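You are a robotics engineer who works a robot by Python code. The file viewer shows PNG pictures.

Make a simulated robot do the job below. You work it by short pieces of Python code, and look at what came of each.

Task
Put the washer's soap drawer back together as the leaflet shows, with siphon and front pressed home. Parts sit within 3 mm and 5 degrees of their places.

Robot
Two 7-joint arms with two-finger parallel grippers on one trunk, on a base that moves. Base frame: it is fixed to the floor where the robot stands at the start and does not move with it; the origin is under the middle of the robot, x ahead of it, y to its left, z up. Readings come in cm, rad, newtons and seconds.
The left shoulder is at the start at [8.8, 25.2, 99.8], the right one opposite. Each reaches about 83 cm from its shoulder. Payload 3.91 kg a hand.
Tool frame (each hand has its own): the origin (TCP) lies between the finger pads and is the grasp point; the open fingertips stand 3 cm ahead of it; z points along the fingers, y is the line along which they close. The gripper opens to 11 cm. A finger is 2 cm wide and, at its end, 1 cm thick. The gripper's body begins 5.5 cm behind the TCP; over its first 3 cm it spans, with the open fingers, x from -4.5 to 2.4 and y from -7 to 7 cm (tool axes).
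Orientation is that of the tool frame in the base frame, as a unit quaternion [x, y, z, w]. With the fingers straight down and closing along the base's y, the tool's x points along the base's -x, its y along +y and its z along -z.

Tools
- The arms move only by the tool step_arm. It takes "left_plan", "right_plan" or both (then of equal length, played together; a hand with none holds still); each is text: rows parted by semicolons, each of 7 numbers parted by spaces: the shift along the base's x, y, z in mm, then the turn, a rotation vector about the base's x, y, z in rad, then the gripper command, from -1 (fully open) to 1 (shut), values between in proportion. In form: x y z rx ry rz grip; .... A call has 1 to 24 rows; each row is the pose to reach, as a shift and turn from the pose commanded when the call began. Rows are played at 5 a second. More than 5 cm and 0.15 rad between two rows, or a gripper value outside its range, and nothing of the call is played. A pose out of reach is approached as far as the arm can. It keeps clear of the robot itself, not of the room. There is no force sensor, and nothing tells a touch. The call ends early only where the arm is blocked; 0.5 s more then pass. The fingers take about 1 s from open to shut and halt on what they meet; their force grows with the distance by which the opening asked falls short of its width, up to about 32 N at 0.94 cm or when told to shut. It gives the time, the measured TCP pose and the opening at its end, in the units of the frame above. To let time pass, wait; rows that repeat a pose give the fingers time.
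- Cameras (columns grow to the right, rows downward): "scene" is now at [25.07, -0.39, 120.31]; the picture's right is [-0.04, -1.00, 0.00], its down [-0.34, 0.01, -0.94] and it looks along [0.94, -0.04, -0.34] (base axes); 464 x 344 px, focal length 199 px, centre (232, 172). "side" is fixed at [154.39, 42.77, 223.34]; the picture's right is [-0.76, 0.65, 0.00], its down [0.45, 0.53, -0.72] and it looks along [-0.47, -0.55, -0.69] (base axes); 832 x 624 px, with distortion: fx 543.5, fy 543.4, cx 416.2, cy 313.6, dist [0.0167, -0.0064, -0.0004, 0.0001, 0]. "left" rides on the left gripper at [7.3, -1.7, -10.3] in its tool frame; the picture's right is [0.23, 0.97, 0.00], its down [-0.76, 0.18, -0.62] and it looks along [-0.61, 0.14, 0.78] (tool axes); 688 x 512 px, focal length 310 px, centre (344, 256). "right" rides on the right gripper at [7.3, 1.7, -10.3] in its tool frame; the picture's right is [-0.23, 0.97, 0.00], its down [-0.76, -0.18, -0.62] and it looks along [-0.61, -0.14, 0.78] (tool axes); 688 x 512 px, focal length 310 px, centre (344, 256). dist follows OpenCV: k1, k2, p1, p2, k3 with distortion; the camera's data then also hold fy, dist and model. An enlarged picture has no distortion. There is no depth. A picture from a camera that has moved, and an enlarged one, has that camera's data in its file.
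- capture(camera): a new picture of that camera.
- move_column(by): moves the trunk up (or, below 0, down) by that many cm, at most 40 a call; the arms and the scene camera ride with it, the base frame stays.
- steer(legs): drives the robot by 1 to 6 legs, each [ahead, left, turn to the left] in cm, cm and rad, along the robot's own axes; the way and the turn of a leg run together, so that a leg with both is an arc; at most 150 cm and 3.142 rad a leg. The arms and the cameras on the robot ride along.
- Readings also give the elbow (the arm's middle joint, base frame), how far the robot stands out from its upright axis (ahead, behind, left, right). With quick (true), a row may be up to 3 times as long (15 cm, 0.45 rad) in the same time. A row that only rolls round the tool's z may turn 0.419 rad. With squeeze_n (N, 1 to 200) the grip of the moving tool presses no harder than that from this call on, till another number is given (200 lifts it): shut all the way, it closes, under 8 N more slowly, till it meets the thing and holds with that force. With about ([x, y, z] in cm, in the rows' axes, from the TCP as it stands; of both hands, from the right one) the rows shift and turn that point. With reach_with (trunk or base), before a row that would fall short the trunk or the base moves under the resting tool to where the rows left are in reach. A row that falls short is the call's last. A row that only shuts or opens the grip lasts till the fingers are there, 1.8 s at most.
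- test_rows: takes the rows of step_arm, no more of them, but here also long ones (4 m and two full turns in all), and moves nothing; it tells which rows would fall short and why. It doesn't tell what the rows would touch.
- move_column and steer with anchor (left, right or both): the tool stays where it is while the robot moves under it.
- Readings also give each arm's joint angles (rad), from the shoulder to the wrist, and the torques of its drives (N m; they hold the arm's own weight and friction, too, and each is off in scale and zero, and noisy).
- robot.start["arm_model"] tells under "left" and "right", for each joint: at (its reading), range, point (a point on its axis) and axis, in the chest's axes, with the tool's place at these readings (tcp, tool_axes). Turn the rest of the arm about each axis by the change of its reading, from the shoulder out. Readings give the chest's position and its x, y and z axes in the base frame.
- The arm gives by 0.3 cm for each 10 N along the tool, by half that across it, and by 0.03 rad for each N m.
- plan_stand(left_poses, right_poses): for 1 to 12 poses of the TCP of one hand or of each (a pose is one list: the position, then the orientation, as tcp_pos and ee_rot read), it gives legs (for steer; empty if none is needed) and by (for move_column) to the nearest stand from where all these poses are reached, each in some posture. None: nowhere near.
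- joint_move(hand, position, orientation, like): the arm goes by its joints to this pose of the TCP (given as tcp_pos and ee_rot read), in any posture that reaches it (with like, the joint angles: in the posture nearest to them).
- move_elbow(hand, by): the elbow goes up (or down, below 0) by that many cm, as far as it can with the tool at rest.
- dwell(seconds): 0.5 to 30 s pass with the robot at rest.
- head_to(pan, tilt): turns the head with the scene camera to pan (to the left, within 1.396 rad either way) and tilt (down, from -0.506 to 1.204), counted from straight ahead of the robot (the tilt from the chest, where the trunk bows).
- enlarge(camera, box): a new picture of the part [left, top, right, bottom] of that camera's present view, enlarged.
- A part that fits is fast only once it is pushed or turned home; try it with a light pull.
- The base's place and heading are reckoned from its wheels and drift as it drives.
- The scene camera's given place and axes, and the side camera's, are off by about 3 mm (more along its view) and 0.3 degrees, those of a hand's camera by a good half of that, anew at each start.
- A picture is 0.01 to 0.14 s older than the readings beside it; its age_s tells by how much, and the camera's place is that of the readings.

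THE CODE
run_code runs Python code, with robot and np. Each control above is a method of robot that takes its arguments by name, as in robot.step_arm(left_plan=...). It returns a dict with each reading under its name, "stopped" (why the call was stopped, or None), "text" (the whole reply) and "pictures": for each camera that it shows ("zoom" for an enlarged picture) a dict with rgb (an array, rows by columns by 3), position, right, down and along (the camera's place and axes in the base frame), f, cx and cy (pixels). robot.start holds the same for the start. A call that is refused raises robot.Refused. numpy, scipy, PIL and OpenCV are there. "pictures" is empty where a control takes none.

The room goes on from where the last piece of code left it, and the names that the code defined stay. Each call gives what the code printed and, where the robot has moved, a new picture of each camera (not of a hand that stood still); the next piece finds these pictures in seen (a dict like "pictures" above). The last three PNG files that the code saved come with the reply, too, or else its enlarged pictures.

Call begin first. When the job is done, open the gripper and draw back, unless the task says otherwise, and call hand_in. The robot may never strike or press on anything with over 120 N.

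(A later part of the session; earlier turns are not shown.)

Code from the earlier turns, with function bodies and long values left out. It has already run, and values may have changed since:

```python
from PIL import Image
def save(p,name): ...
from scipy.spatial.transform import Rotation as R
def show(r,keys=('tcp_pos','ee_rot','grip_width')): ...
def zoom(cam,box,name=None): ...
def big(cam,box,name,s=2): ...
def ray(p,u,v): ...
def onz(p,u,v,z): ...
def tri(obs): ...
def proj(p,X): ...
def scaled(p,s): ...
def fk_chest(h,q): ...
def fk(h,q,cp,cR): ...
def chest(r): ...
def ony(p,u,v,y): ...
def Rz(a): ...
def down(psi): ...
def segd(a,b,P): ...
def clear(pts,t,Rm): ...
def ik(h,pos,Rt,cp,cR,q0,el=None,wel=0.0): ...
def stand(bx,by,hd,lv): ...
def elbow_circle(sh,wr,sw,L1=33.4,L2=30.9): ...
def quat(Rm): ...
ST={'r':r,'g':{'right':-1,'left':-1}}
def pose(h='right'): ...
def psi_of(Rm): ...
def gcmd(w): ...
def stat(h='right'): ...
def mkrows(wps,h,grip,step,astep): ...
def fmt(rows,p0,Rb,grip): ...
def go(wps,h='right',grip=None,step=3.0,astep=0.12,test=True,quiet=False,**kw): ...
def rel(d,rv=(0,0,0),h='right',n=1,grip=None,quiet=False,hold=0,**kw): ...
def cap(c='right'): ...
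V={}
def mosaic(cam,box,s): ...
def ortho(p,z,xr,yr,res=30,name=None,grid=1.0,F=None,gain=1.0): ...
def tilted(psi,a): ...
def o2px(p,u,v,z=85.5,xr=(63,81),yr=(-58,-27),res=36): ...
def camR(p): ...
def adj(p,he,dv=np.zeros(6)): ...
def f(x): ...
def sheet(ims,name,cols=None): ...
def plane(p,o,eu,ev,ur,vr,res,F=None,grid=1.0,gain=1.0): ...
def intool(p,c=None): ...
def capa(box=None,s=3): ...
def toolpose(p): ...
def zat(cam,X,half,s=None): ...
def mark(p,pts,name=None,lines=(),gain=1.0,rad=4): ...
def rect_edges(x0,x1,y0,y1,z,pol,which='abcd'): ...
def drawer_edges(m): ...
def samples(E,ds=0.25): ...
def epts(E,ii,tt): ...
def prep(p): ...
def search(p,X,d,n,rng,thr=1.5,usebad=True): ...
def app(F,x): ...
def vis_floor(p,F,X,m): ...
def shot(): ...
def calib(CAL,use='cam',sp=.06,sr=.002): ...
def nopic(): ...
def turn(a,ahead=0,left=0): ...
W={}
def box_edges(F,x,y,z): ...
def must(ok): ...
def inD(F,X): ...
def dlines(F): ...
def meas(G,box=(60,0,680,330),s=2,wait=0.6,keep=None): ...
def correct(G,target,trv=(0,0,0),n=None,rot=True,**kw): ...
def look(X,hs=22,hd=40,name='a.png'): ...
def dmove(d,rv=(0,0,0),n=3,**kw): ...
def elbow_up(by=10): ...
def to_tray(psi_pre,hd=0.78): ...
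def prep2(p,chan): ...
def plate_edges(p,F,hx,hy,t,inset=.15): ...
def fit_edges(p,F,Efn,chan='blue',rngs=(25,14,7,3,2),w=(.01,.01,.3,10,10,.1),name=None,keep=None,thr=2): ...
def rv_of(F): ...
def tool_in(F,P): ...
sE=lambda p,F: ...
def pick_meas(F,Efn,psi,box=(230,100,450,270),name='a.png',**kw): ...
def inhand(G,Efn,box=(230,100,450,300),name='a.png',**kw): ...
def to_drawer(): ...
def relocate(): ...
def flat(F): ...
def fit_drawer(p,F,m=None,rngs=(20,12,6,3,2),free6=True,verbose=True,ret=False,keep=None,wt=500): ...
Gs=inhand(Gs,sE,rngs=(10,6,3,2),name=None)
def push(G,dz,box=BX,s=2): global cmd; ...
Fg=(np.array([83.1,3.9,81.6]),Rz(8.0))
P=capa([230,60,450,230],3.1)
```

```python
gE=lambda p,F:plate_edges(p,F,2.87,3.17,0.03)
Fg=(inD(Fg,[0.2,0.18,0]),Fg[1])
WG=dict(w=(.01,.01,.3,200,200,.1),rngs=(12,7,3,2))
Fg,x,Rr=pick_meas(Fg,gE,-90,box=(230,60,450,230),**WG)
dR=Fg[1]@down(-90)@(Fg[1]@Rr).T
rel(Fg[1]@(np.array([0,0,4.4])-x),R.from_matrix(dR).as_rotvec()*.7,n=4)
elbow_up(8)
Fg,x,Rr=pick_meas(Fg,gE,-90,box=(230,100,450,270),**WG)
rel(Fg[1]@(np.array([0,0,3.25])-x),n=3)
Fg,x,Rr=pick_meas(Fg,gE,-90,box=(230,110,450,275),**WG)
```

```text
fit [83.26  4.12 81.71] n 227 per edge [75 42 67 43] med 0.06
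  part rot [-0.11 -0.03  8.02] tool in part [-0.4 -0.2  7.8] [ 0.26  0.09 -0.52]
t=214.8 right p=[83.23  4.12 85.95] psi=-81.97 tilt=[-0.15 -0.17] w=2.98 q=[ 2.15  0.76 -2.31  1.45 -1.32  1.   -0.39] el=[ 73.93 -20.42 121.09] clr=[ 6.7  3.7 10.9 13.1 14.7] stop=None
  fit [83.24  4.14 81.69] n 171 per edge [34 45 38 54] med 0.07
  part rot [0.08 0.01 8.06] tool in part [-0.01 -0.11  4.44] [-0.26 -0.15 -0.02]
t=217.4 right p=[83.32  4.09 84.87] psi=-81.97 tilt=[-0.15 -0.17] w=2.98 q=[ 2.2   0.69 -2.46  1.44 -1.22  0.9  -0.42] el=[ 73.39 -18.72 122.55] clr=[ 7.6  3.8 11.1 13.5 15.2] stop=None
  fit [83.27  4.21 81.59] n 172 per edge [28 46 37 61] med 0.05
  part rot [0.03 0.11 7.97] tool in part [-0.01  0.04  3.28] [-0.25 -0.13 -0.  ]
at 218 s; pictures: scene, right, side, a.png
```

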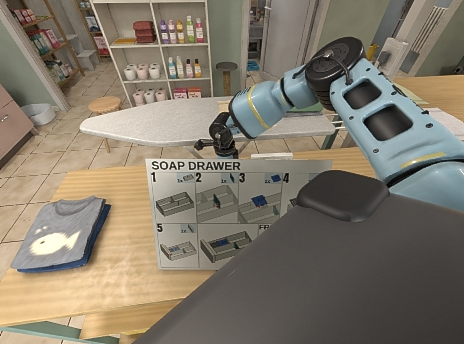

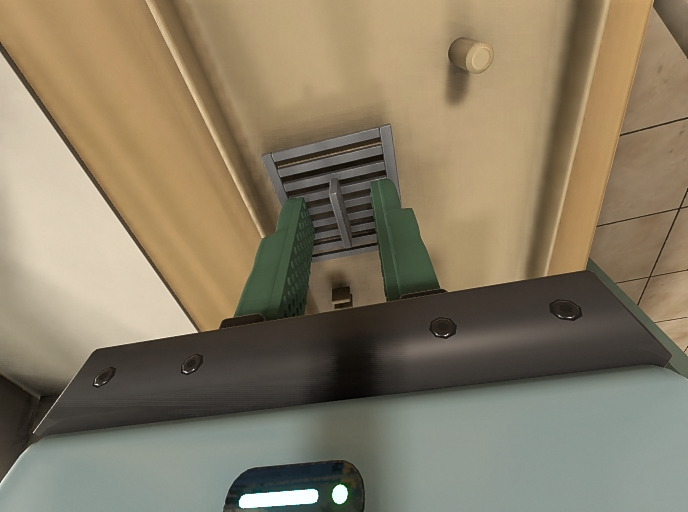

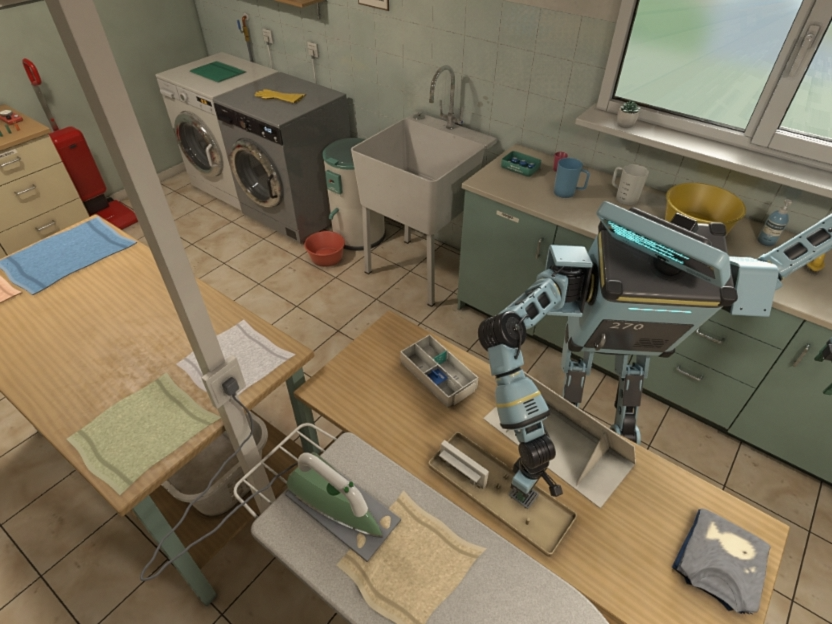

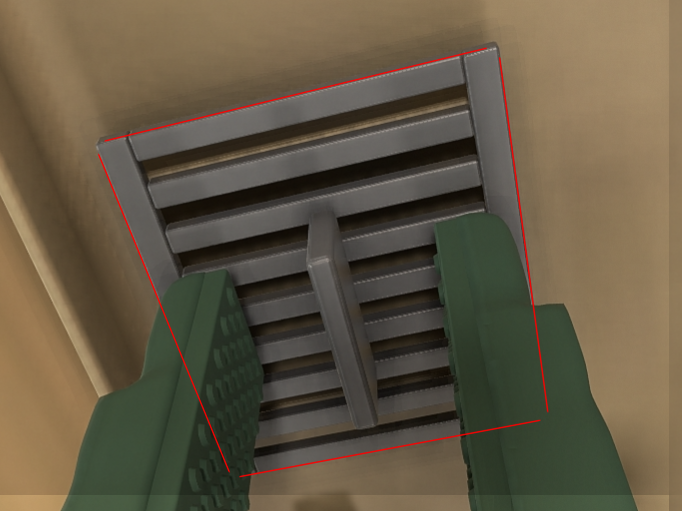

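```python
Gg0=(-Rr.T@x,Rr.T)
rel([0,0,0],grip=1,hold=5)
rel([0,0,5],n=6)
Gg=inhand(Gg0,gE,box=(230,110,450,275),rngs=(8,5,3,2),w=(.01,.01,.3,100,100,.1))
print(Gg0[0],Gg[0],np.degrees(R.from_matrix(Gg[1]@down(-90)).as_rotvec()))
ortho(ST['q'],0,(-3.5,3.5),(-4,4),90,'b.png',F=Gg,grid=.5,gain=1.3)
must(go([([83.3,3,104],down(-81.8)),([81,-1,114],down(-60))]))
```

```text
t=219.8 right p=[83.32  4.11 84.89] psi=-81.97 tilt=[-0.15 -0.17] w=0.3 q=[ 2.2   0.69 -2.46  1.44 -1.22  0.9  -0.42] el=[ 73.55 -18.59 122.38] clr=[ 7.6  3.7 11.1 13.5 15.2] stop=None
t=221.5 right p=[83.21  4.37 90.07] psi=-82.05 tilt=[-0.15 -0.17] w=0.3 q=[ 2.22  0.79 -2.26  1.49 -1.33  1.1  -0.38] el=[ 73.77 -21.72 122.47] clr=[ 7.7  5.2 10.8 11.2 13. ] stop=None
  fit [0.03 0.02 3.26] n 156 per edge [37  8 61 50] med 0.14
[-0.02 -0.    3.28] [0.03 0.02 3.26] [-0.5  -0.52 -0.06]
t=224.3 right p=[ 81.1   -1.13 113.78] psi=-59.90 tilt=[-0.36  0.07] w=0.3 q=[ 2.59  1.   -2.01  1.64 -1.24  1.66 -0.75] el=[ 71.56 -29.79 129.21] clr=[14.1 15.  16.  12.9 16.5] stop=None
at 224 s; pictures: scene, right, side, a.png, b.png
```

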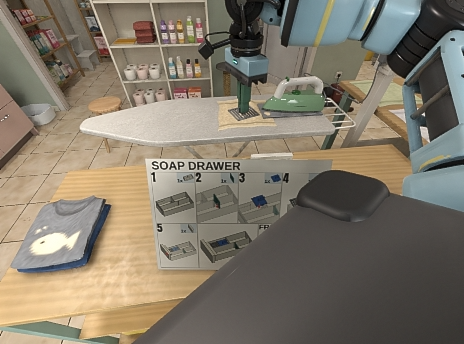

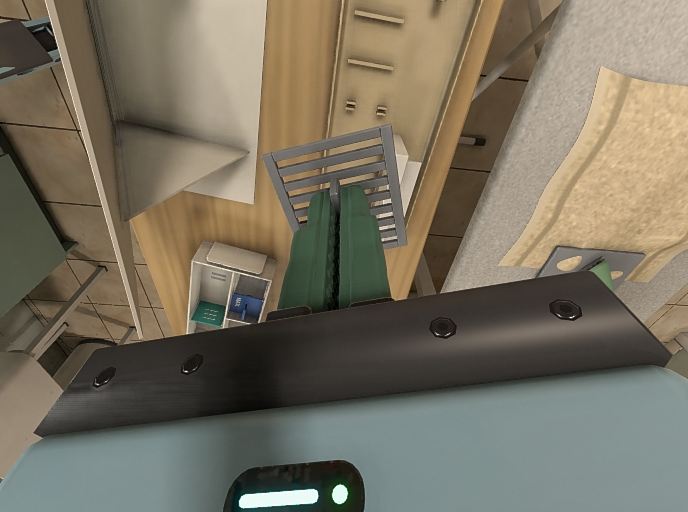

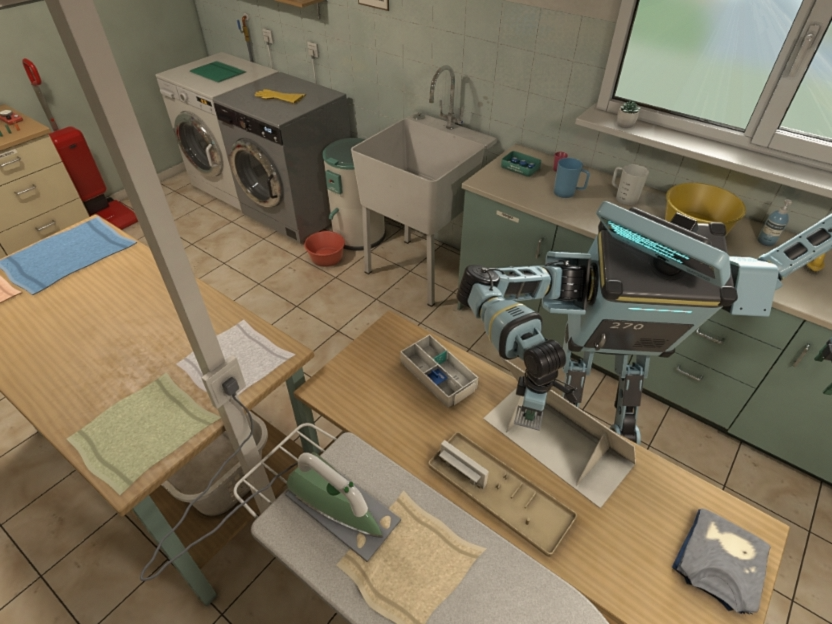

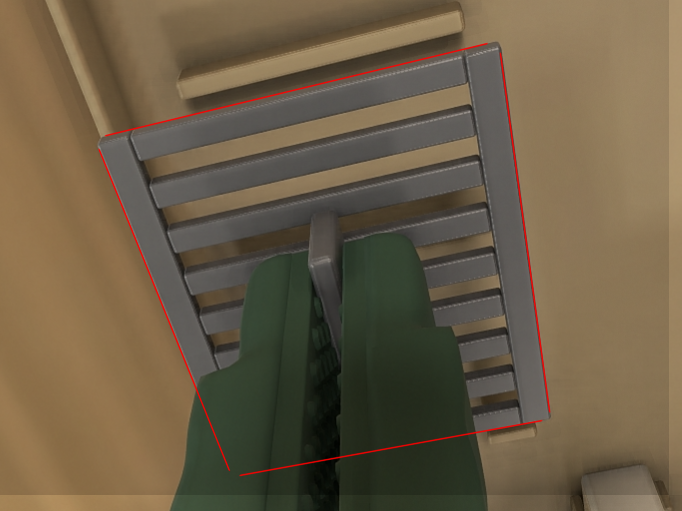

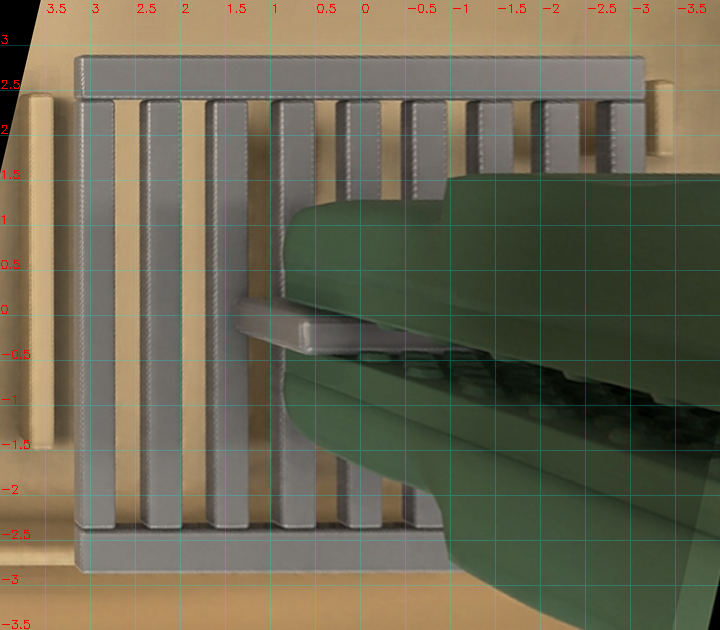

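```python
gE=lambda p,F:plate_edges(p,F,2.865,3.15,0.27)
Gg=fit_edges(ST['q'],Gg0,gE,rngs=(8,5,3,2),w=(.01,.01,.3,100,100,.1));print(np.degrees(R.from_matrix(Gg[1]@down(-90)).as_rotvec()))
to_drawer()
must(go([(inD(ST['F'],[3.25,3,19]),down(-91.8)),(inD(ST['F'],[3.25,9,11]),down(-91.8))]))
relocate()
```

```text
fit [-0.01  0.02  3.25] n 191 per edge [49 13 73 56] med 0.07
[-0.26 -0.12 -0.04]
base [20.04, -8.01, -0.002]
t=226.6 right p=[ 68.85 -45.38 113.65] psi=-103.56 tilt=[-0.05  0.25] w=0.3 q=[ 2.59  1.   -2.01  1.64 -1.24  1.66 -0.75] el=[ 41.83 -59.82 129.04] clr=[38.6 30.  24.5 24.3 21.2] stop=None
t=229.9 right p=[ 75.24 -33.93  96.55] psi=-92.11 tilt=[-0.08  0.08] w=0.3 q=[ 2.22  0.68 -2.05  1.53 -1.35  1.28 -0.78] el=[ 51.6  -52.15 123.63] clr=[32.2 12.6  9.3  9.9  4.9] stop=None
  drawer [ 71.42 -42.76  85.58] [-0.02 -0.08 -1.7 ] n 307 inl 305 cross 104 med 0.25
at 231 s; pictures: scene, right, left, side, a.png
```

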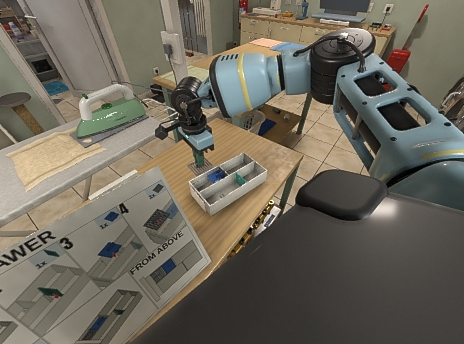

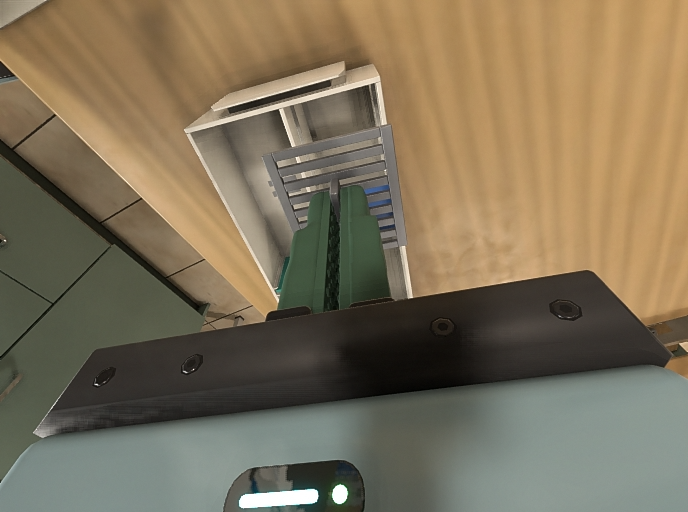

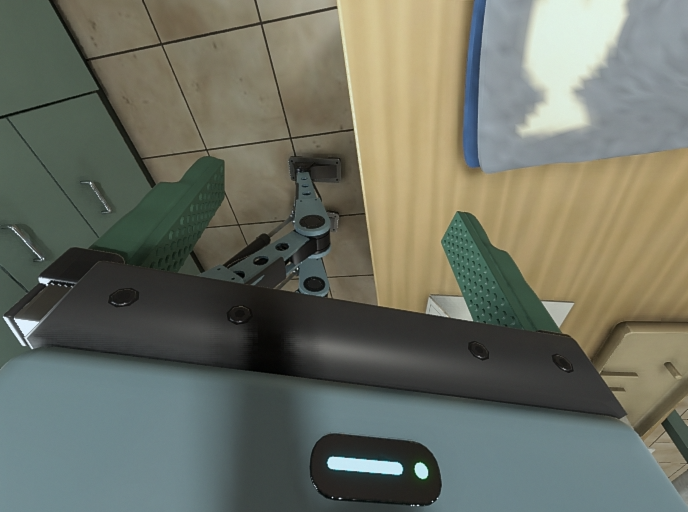

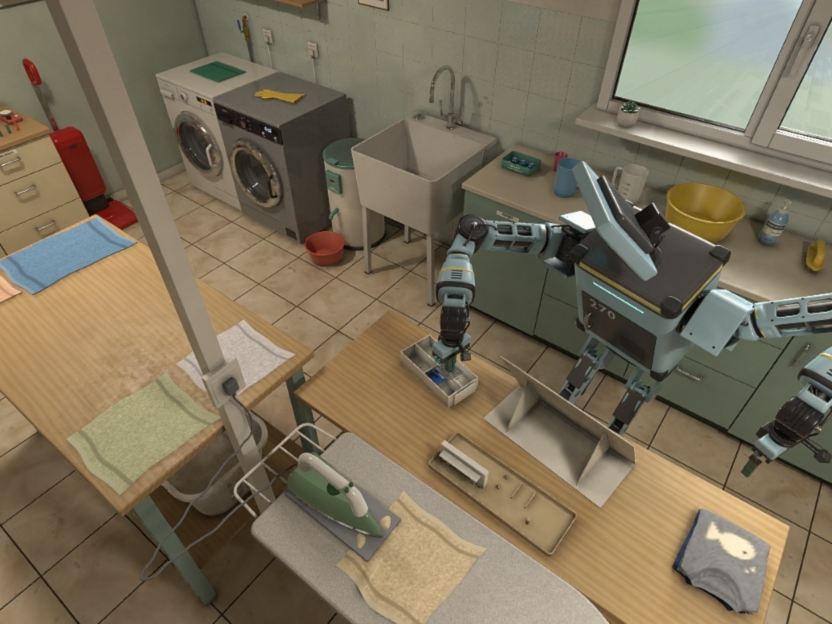

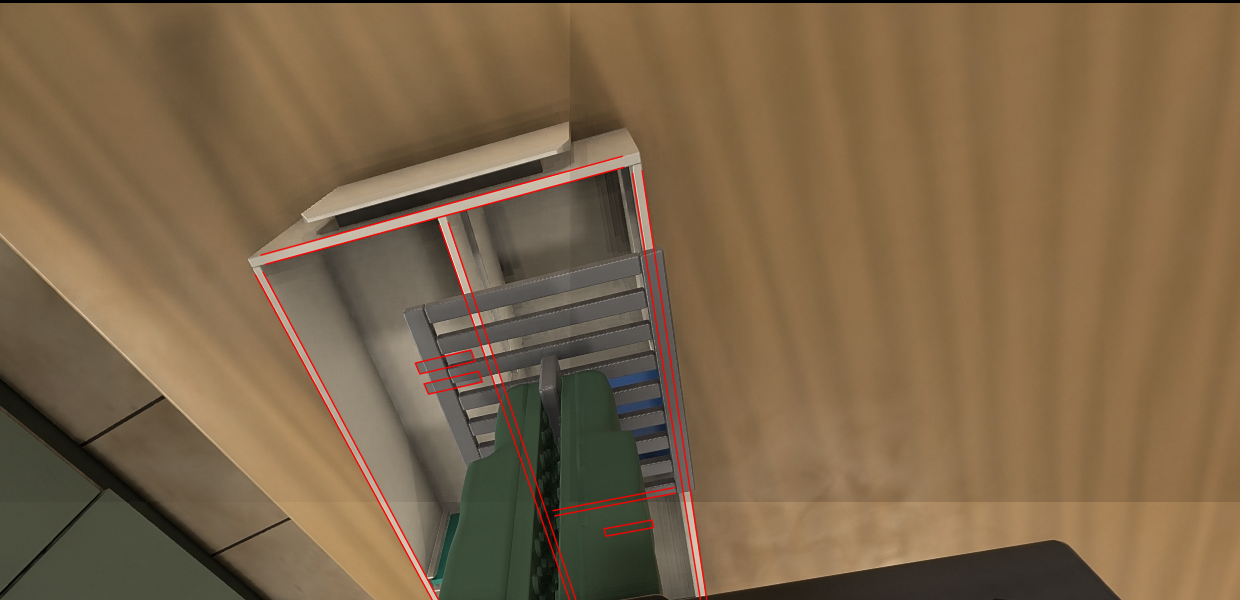

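```python
TG=np.array([3.255,8.87,0]);BX=(60,30,480,330)
correct(Gg,TG+[0,0,2.5],box=BX,s=3)
correct(Gg,TG+[0,0,1.2],box=BX,s=3,rot=False)
x,rv,*_=meas(Gg,box=BX,s=3)
dmove([(TG[0]-x[0])*.7,(TG[1]-x[1])*.7,0.55-x[2]]);x,rv,*_=meas(Gg,box=BX,s=3)
ortho(ST['P'],0,(-1,7.5),(4.5,14),80,'b.png',F=ST['F'],grid=.5)
look(inD(ST['F'],[3.2,9,0]),24,40);
```

```text
drawer [ 71.42 -42.76  85.55] [-0.08 -0.   -1.74] n 269 inl 250 cross 93 med 0.18
  part in drawer [3.3  8.77 7.72] rot [-0.08 -0.09 -0.32] tool [ 74.97 -34.08  96.51]
t=232.7 right p=[ 74.9  -33.9   91.24] psi=-91.62 tilt=[0.   0.16] w=0.3 q=[ 2.12  0.67 -2.06  1.51 -1.41  1.19 -0.77] el=[ 52.17 -51.6  121.2 ] clr=[30.7 10.5  9.2 10.4  5.9] stop=None
  drawer [ 71.44 -42.75  85.53] [ 0.12 -0.1  -1.66] n 262 inl 241 cross 104 med 0.35
  part in drawer [3.14 8.91 2.41] rot [-0.26  0.07  0.08] tool [ 74.82 -33.93  91.21]
t=234.0 right p=[ 75.1  -33.87  90.06] psi=-91.62 tilt=[-0.08  0.24] w=0.3 q=[ 2.1   0.66 -2.07  1.49 -1.42  1.18 -0.78] el=[ 52.54 -51.52 120.4 ] clr=[30.3 10.2  9.2 10.6  6.3] stop=None
  drawer [ 71.49 -42.75  85.5 ] [ 0.03 -0.05 -1.73] n 218 inl 188 cross 102 med 0.17
  part in drawer [3.2  8.86 1.26] rot [-0.07  0.04  0.14] tool [ 74.95 -33.98  90.02]
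t=235.5 right p=[ 75.11 -33.95  89.44] psi=-91.62 tilt=[0.   0.16] w=0.3 q=[ 2.08  0.66 -2.07  1.48 -1.42  1.17 -0.78] el=[ 52.93 -51.58 120.19] clr=[30.1 10.   9.2 10.7  6.5] stop=None
  drawer [ 71.46 -42.7   85.4 ] [-0.    0.01 -1.76] n 209 inl 203 cross 102 med 0.15
  part in drawer [3.31 8.87 0.68] rot [-0.14 -0.01  0.18] tool [ 75.04 -33.92  89.33]
at 236 s; pictures: scene, right, side, b.png, a.png
```

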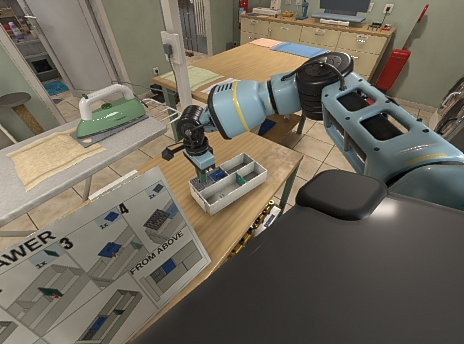

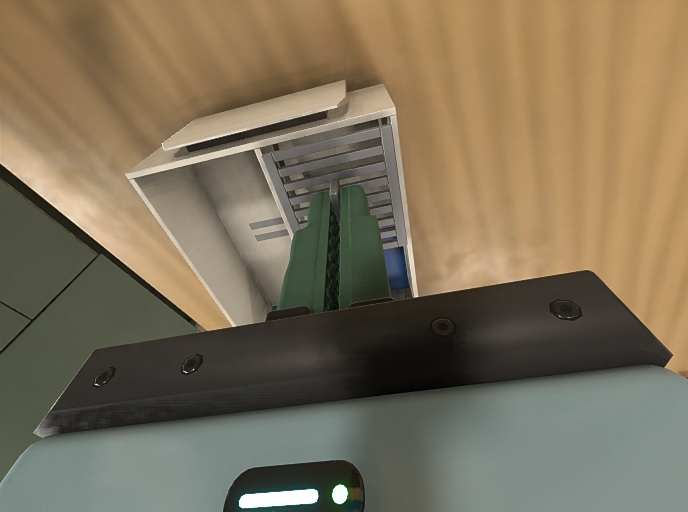

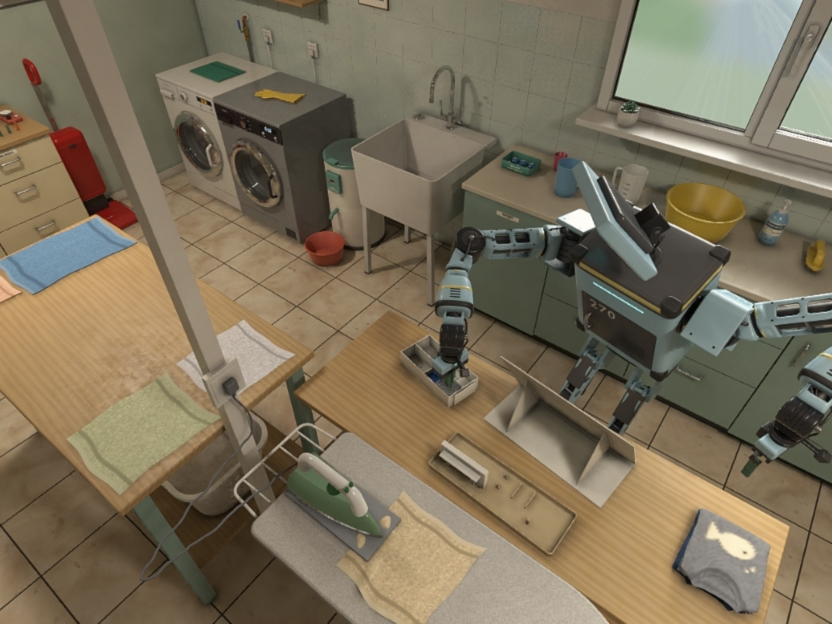

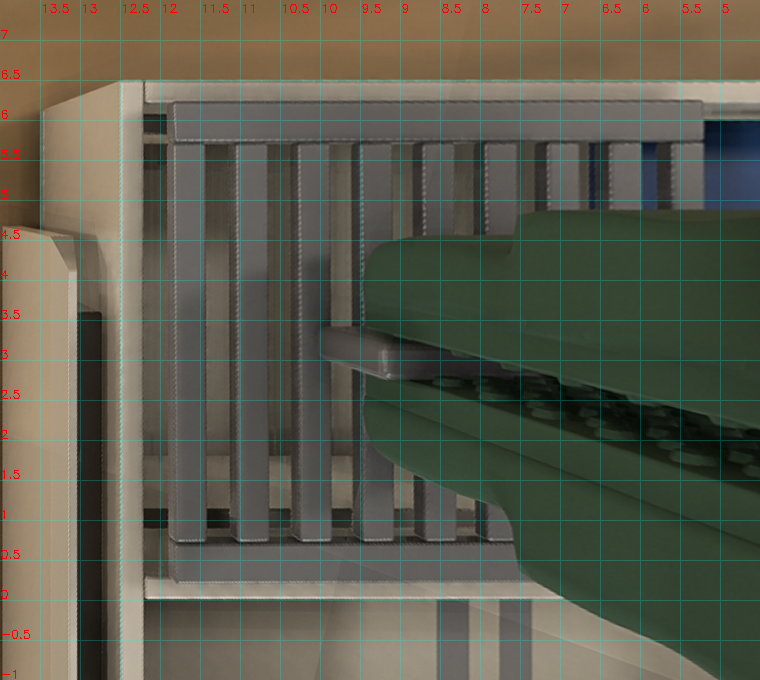

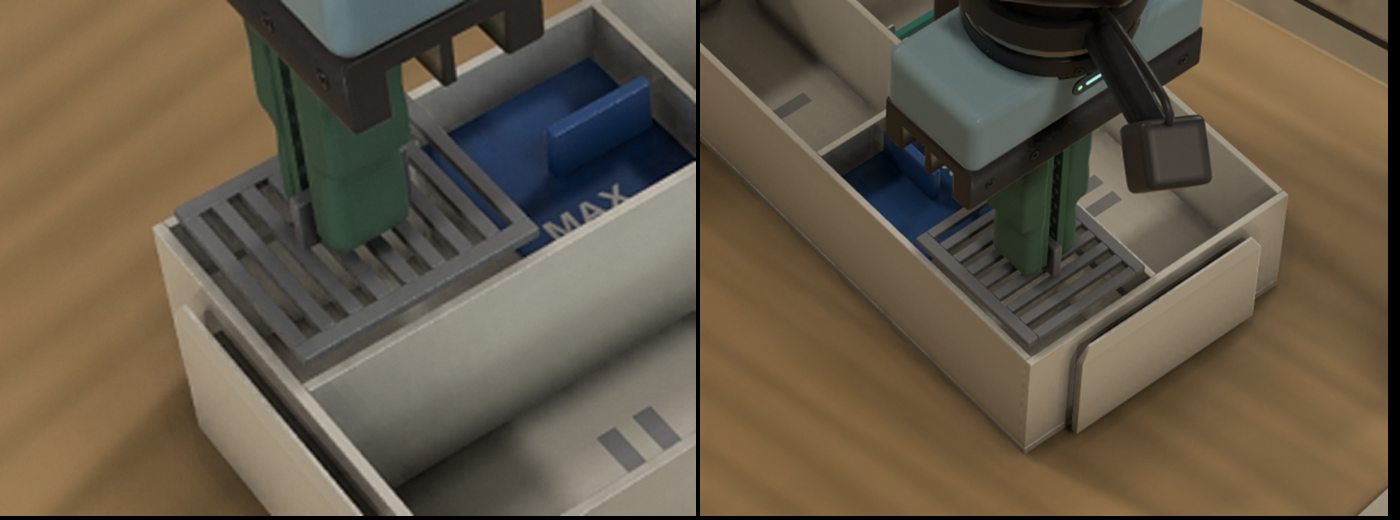

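```python
dmove([-0.04,0,-0.28]);x,rv,*_=meas(Gg,box=BX,s=3)
for i in range(3):
    if abs(TG[0]-x[0])<0.05: break
    dmove([(TG[0]-x[0])*.6,0,0]);x,rv,*_=meas(Gg,box=BX,s=3)
cmd=x[2]
x=push(Gg,-0.45,box=BX,s=3)
if x[2]-cmd<0.15:
    dmove([np.clip(TG[0]-x[0],-.05,.05),(8.97-x[1])*.8,-0.5]);x,rv,*_=meas(Gg,box=BX,s=3)
look(inD(ST['F'],[3.2,9,0]),24,40);
```

```text
t=237.0 right p=[ 75.15 -33.97  89.04] psi=-91.62 tilt=[0.   0.16] w=0.3 q=[ 2.08  0.65 -2.07  1.48 -1.42  1.16 -0.78] el=[ 52.89 -51.38 120.03] clr=[30.   9.9  9.2 10.8  6.6] stop=None
  drawer [ 71.6  -42.78  85.62] [ 0.05 -0.03 -1.63] n 219 inl 193 cross 93 med 0.18
  part in drawer [3.28 8.91 0.4 ] rot [-0.13 -0.    0.17] tool [ 75.12 -33.95  89.27]
  drawer [ 71.47 -42.65  85.57] [ 0.07 -0.05 -1.71] n 228 inl 212 cross 109 med 0.18
  part in drawer [ 3.27  8.93 -0.14] rot [-0.14  0.02  0.19] tool [ 75.   -33.82  88.69]
cmd -0.05 actual -0.14 lag -0.09 None [19.65  0.54  7.24 -1.82  0.13  0.06  0.17]
t=240.0 right p=[ 75.2  -33.93  88.23] psi=-91.62 tilt=[0.   0.16] w=0.3 q=[ 2.06  0.65 -2.07  1.48 -1.44  1.15 -0.78] el=[ 52.85 -51.41 119.27] clr=[29.8  9.8  9.3 11.   7. ] stop=None
  drawer [ 71.56 -42.76  85.6 ] [ 0.06 -0.03 -1.69] n 218 inl 203 cross 106 med 0.19
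  part in drawer [ 3.21  8.8  -0.58] rot [-0.14  0.03  0.12] tool [ 75.02 -34.05  88.27]
at 241 s; pictures: scene, right, side, a.png
```

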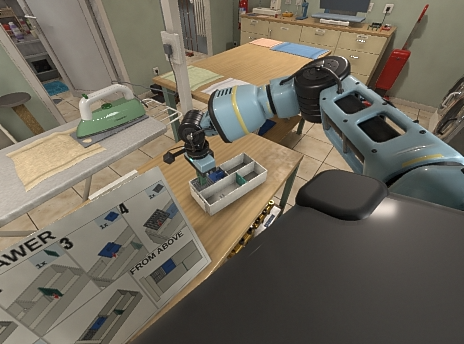

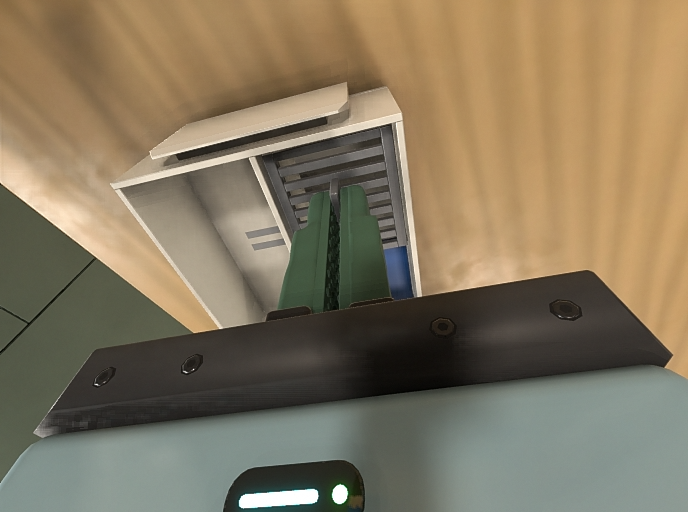

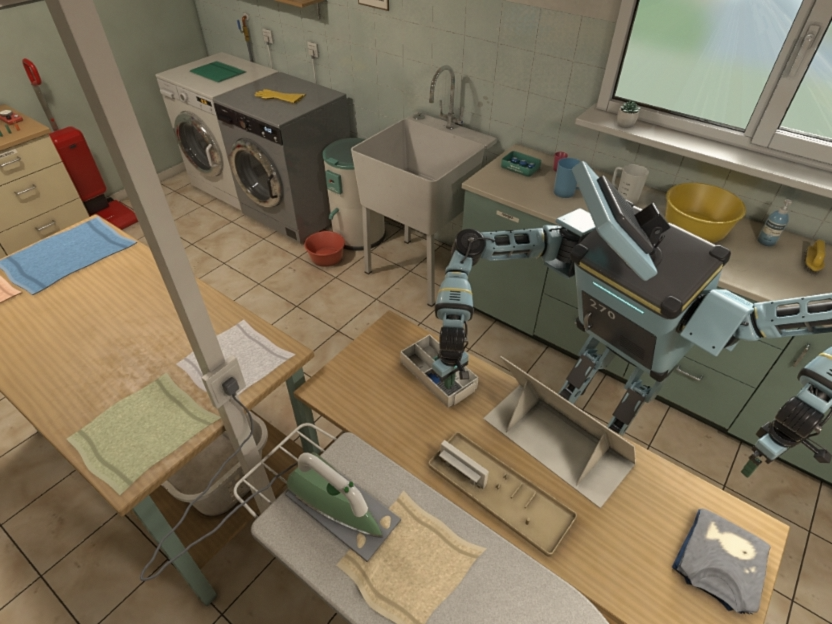

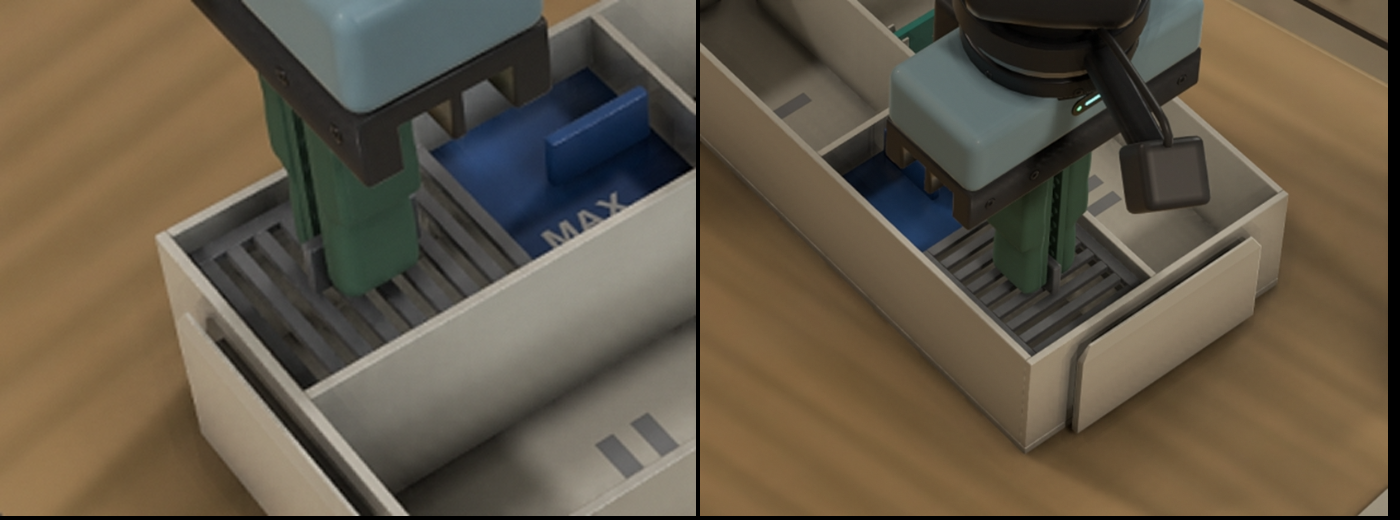

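```python
dmove([0.02,0.15,-0.1]);x,rv,*_=meas(Gg,box=BX,s=3)
for i in range(3):
    if 8.94<x[1]<9.08: break
    dmove([0,(8.99-x[1])*.7,0]);x,rv,*_=meas(Gg,box=BX,s=3)
cmd=x[2]
for i in range(4):
    x=push(Gg,-0.3,box=BX,s=3)
    if x[2]-cmd>0.12: break
look(inD(ST['F'],[3.2,9,0]),24,40);
```

```text
t=241.5 right p=[ 75.08 -33.85  88.1 ] psi=-91.62 tilt=[0.   0.16] w=0.3 q=[ 2.06  0.65 -2.07  1.47 -1.43  1.15 -0.78] el=[ 52.92 -51.11 119.53] clr=[29.6  9.6  9.1 10.9  7. ] stop=None
  drawer [ 71.45 -42.67  85.66] [-0.01 -0.05 -1.65] n 206 inl 202 cross 107 med 0.16
  part in drawer [ 3.3   8.99 -0.68] rot [-0.15  0.07  0.12] tool [ 75.   -33.78  88.23]
  drawer [ 71.51 -42.86  85.63] [ 0.02 -0.09 -1.71] n 195 inl 192 cross 101 med 0.18
  part in drawer [ 3.3   8.97 -0.95] rot [-0.15  0.01  0.15] tool [ 75.06 -33.98  87.94]
cmd -0.98 actual -0.95 lag 0.03 None [19.37  0.27  7.18 -1.94  0.14  0.03  0.15]
  drawer [ 71.56 -42.65  85.59] [ 0.03 -0.05 -1.71] n 202 inl 198 cross 106 med 0.18
  part in drawer [ 3.29  9.05 -1.28] rot [-0.14  0.07  0.2 ] tool [ 75.11 -33.7   87.57]
cmd -1.28 actual -1.28 lag 0.00 None [19.82  0.72  7.38 -2.01  0.04 -0.08  0.16]
  drawer [ 71.54 -42.66  85.65] [ 0.06 -0.11 -1.83] n 191 inl 190 cross 103 med 0.16
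  part in drawer [ 3.29  9.04 -1.5 ] rot [-0.26 -0.04  0.25] tool [ 75.1  -33.71  87.41]
cmd -1.58 actual -1.50 lag 0.08 None [18.26  0.    6.36 -1.67  0.19  0.    0.14]
  drawer [ 71.54 -42.66  85.64] [ 0.06 -0.09 -1.83] n 187 inl 187 cross 101 med 0.16
  part in drawer [ 3.29  9.04 -1.5 ] rot [-0.26 -0.15  0.25] tool [ 75.1  -33.71  87.4 ]
cmd -1.88 actual -1.50 lag 0.38 None [15.04  0.91  4.55 -1.14  0.16  0.04  0.16]
at 248 s; pictures: scene, right, side, a.png
```

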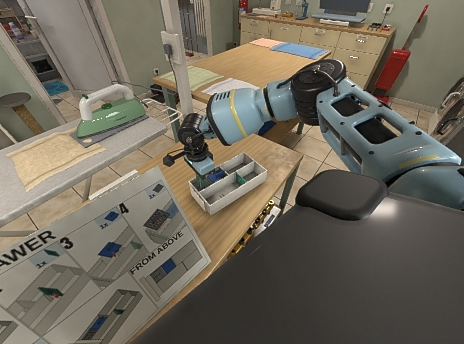

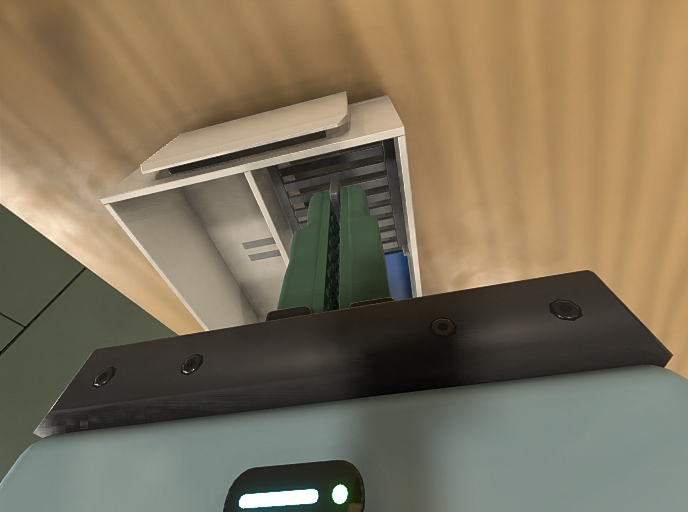

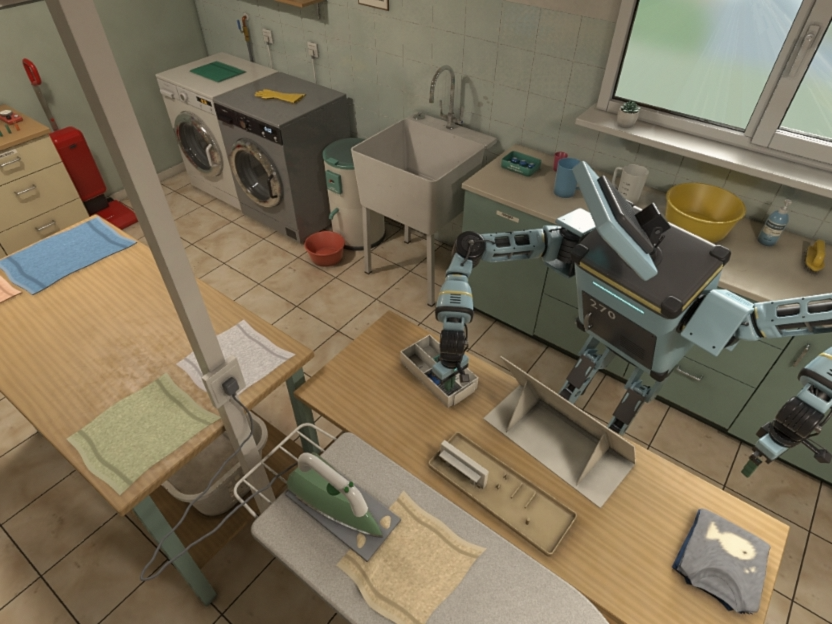

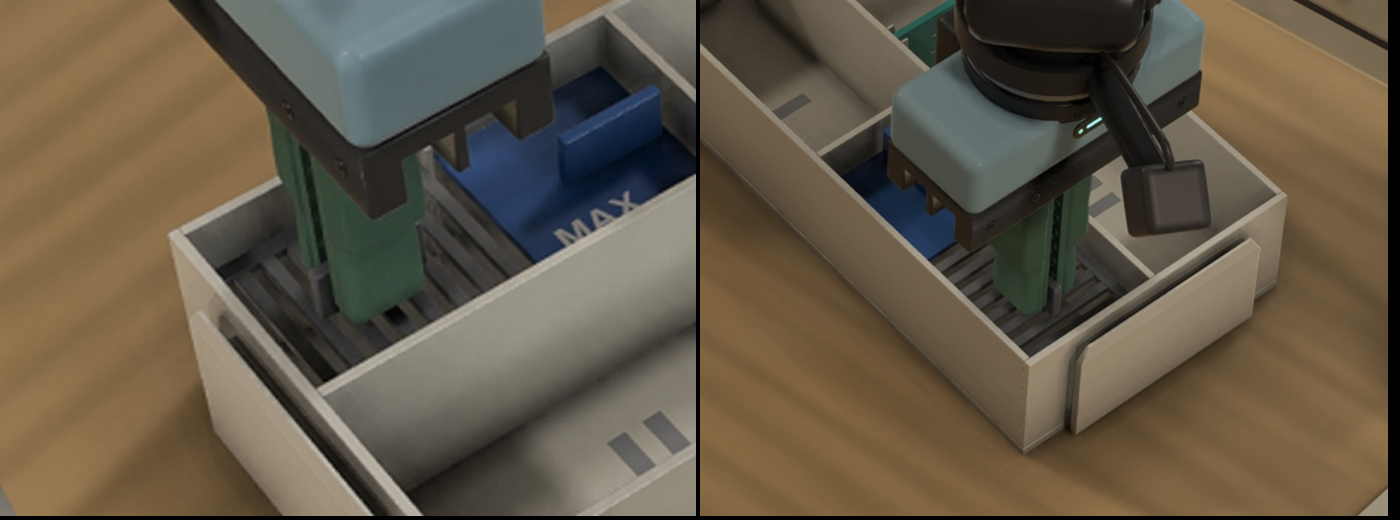

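```python
dmove([0,0,0.33],quiet=True)
rel([0,0,0],grip=gcmd(1.5),hold=4)
dmove([0,0,6],n=5)
must(go([(inD(ST['F'],[2,4,11]),down(-10))],grip=-1))
ST['r']=robot.dwell(seconds=.6)
P=capa([100,0,600,300],3);F=fit_drawer(P,ST['F']);ST['F']=F;V['g1']=P;V['g1F']=F
ortho(P,-1.52,(-1,7.5),(-1,14),80,'a.png',F=F,grid=.5,gain=1.4)
Image.fromarray(plane(P,[6.2,0,0],[0,1,0],[0,0,1],(-1,13),(-4,.5),80,F,grid=.5,gain=1.5)).save('b.png')
```

```text
t=250.3 right p=[ 75.07 -33.7   87.35] psi=-91.46 tilt=[-0.08  0.24] w=1.47 q=[ 2.06  0.64 -2.1   1.46 -1.42  1.12 -0.78] el=[ 52.78 -51.   119.5 ] clr=[29.3  9.3  9.  10.8  7.2] stop=None
t=251.8 right p=[ 74.95 -33.91  93.27] psi=-91.46 tilt=[-0.08  0.24] w=1.47 q=[ 2.16  0.68 -2.05  1.52 -1.38  1.23 -0.77] el=[ 51.99 -52.07 121.89] clr=[31.2 11.   8.9  9.9  4.9] stop=None
t=254.6 right p=[ 73.81 -38.75  96.62] psi=-9.76 tilt=[-0.1   0.12] w=10.97 q=[ 2.16  0.82 -1.96  1.57 -1.42  1.34 -2.27] el=[ 49.37 -55.68 122.47] clr=[34.8 16.4 13.3 11.3 13. ] stop=None
  drawer [ 71.53 -42.84  85.58] [ 0.05  0.06 -1.71] n 514 inl 484 cross 159 med 0.25
at 255 s; pictures: scene, right, side, a.png, b.png
```

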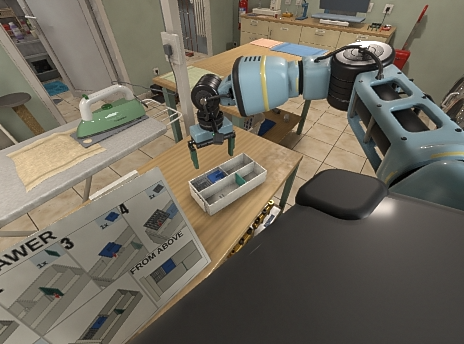

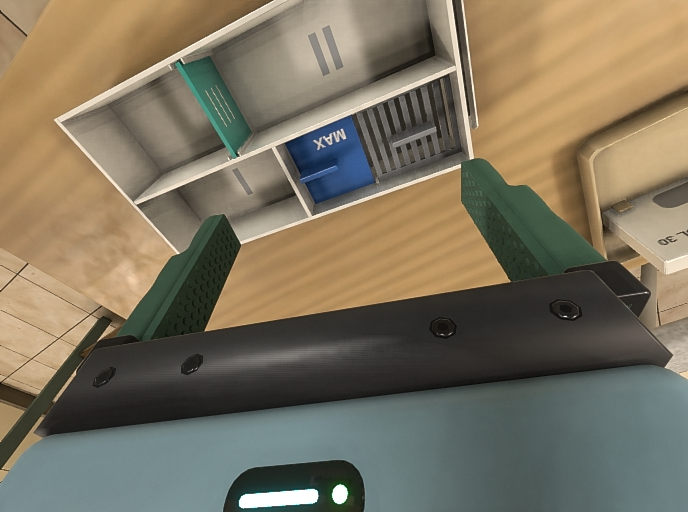

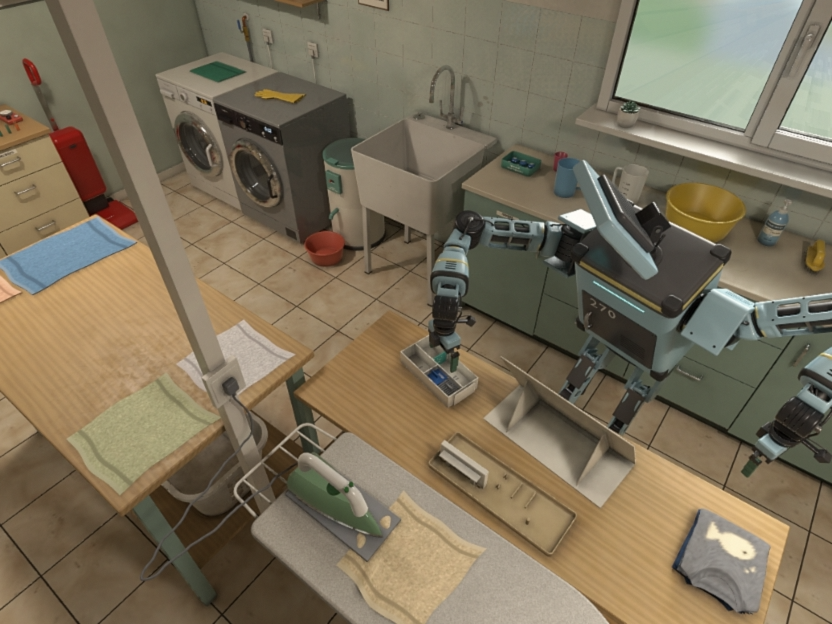

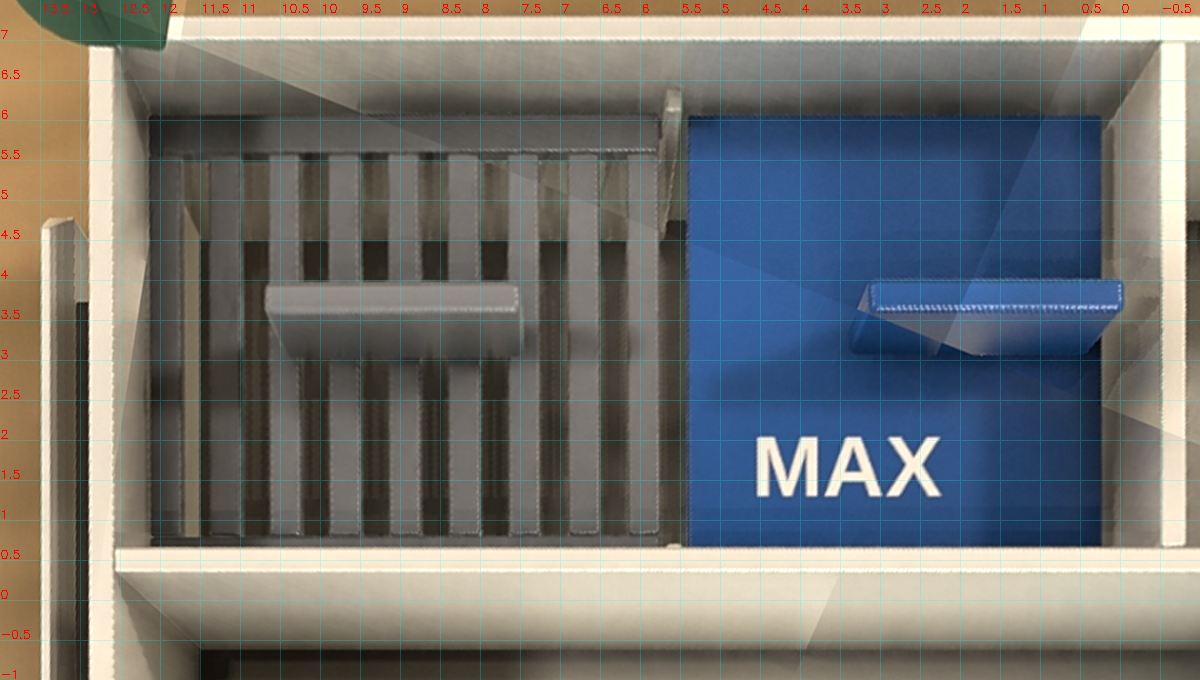

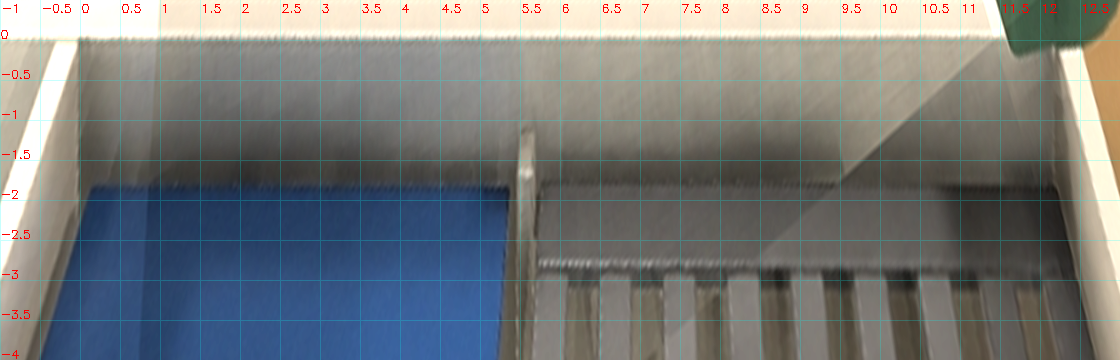

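```python
to_tray(-125)
must(go([([87,-8,110],down(-82))],quiet=True))
must(go([([91,-8,101],down(-82))]))
ST['r']=robot.dwell(seconds=.6)
W['f1']=capa([230,30,450,300],3)
must(go([([94,-10,102],down(-172))],quiet=True))
must(go([([94.5,-10,100],tilted(-172,-22))]))
ST['r']=robot.dwell(seconds=.6)
W['f2']=capa([180,30,520,260],3)
Image.fromarray(W['f1']['rgb']).save('a.png');Image.fromarray(W['f2']['rgb']).save('b.png')
```

```text
base [19.46, -8.1, 0.765]
t=263.1 right p=[ 79.87  -0.49 114.  ] psi=-81.08 tilt=[-0.15 -0.17] w=10.97 q=[ 2.93  0.83 -2.52  1.68 -0.99  1.41 -0.46] el=[ 67.9  -28.69 136.51] clr=[18.5 19.8 15.6 12.4 17.6] stop=None
t=265.7 right p=[ 91.01  -7.87 101.22] psi=-81.97 tilt=[0.08 0.09] w=10.97 q=[ 2.38  1.11 -2.14  1.43 -1.36  1.42 -0.7 ] el=[ 72.25 -32.47 124.09] clr=[12.  10.4 17.8 14.4 19.1] stop=None
t=271.0 right p=[ 94.43  -9.65 100.05] psi=-172.07 tilt=[-3.15 22.09] w=10.97 q=[ 2.11  0.83 -2.07  0.68 -1.05  1.78  0.43] el=[ 74.17 -22.33 121.24] clr=[ 6.9  6.6 24.5 25.  33. ] stop=None
at 272 s; pictures: scene, right, left, side, a.png, b.png
```

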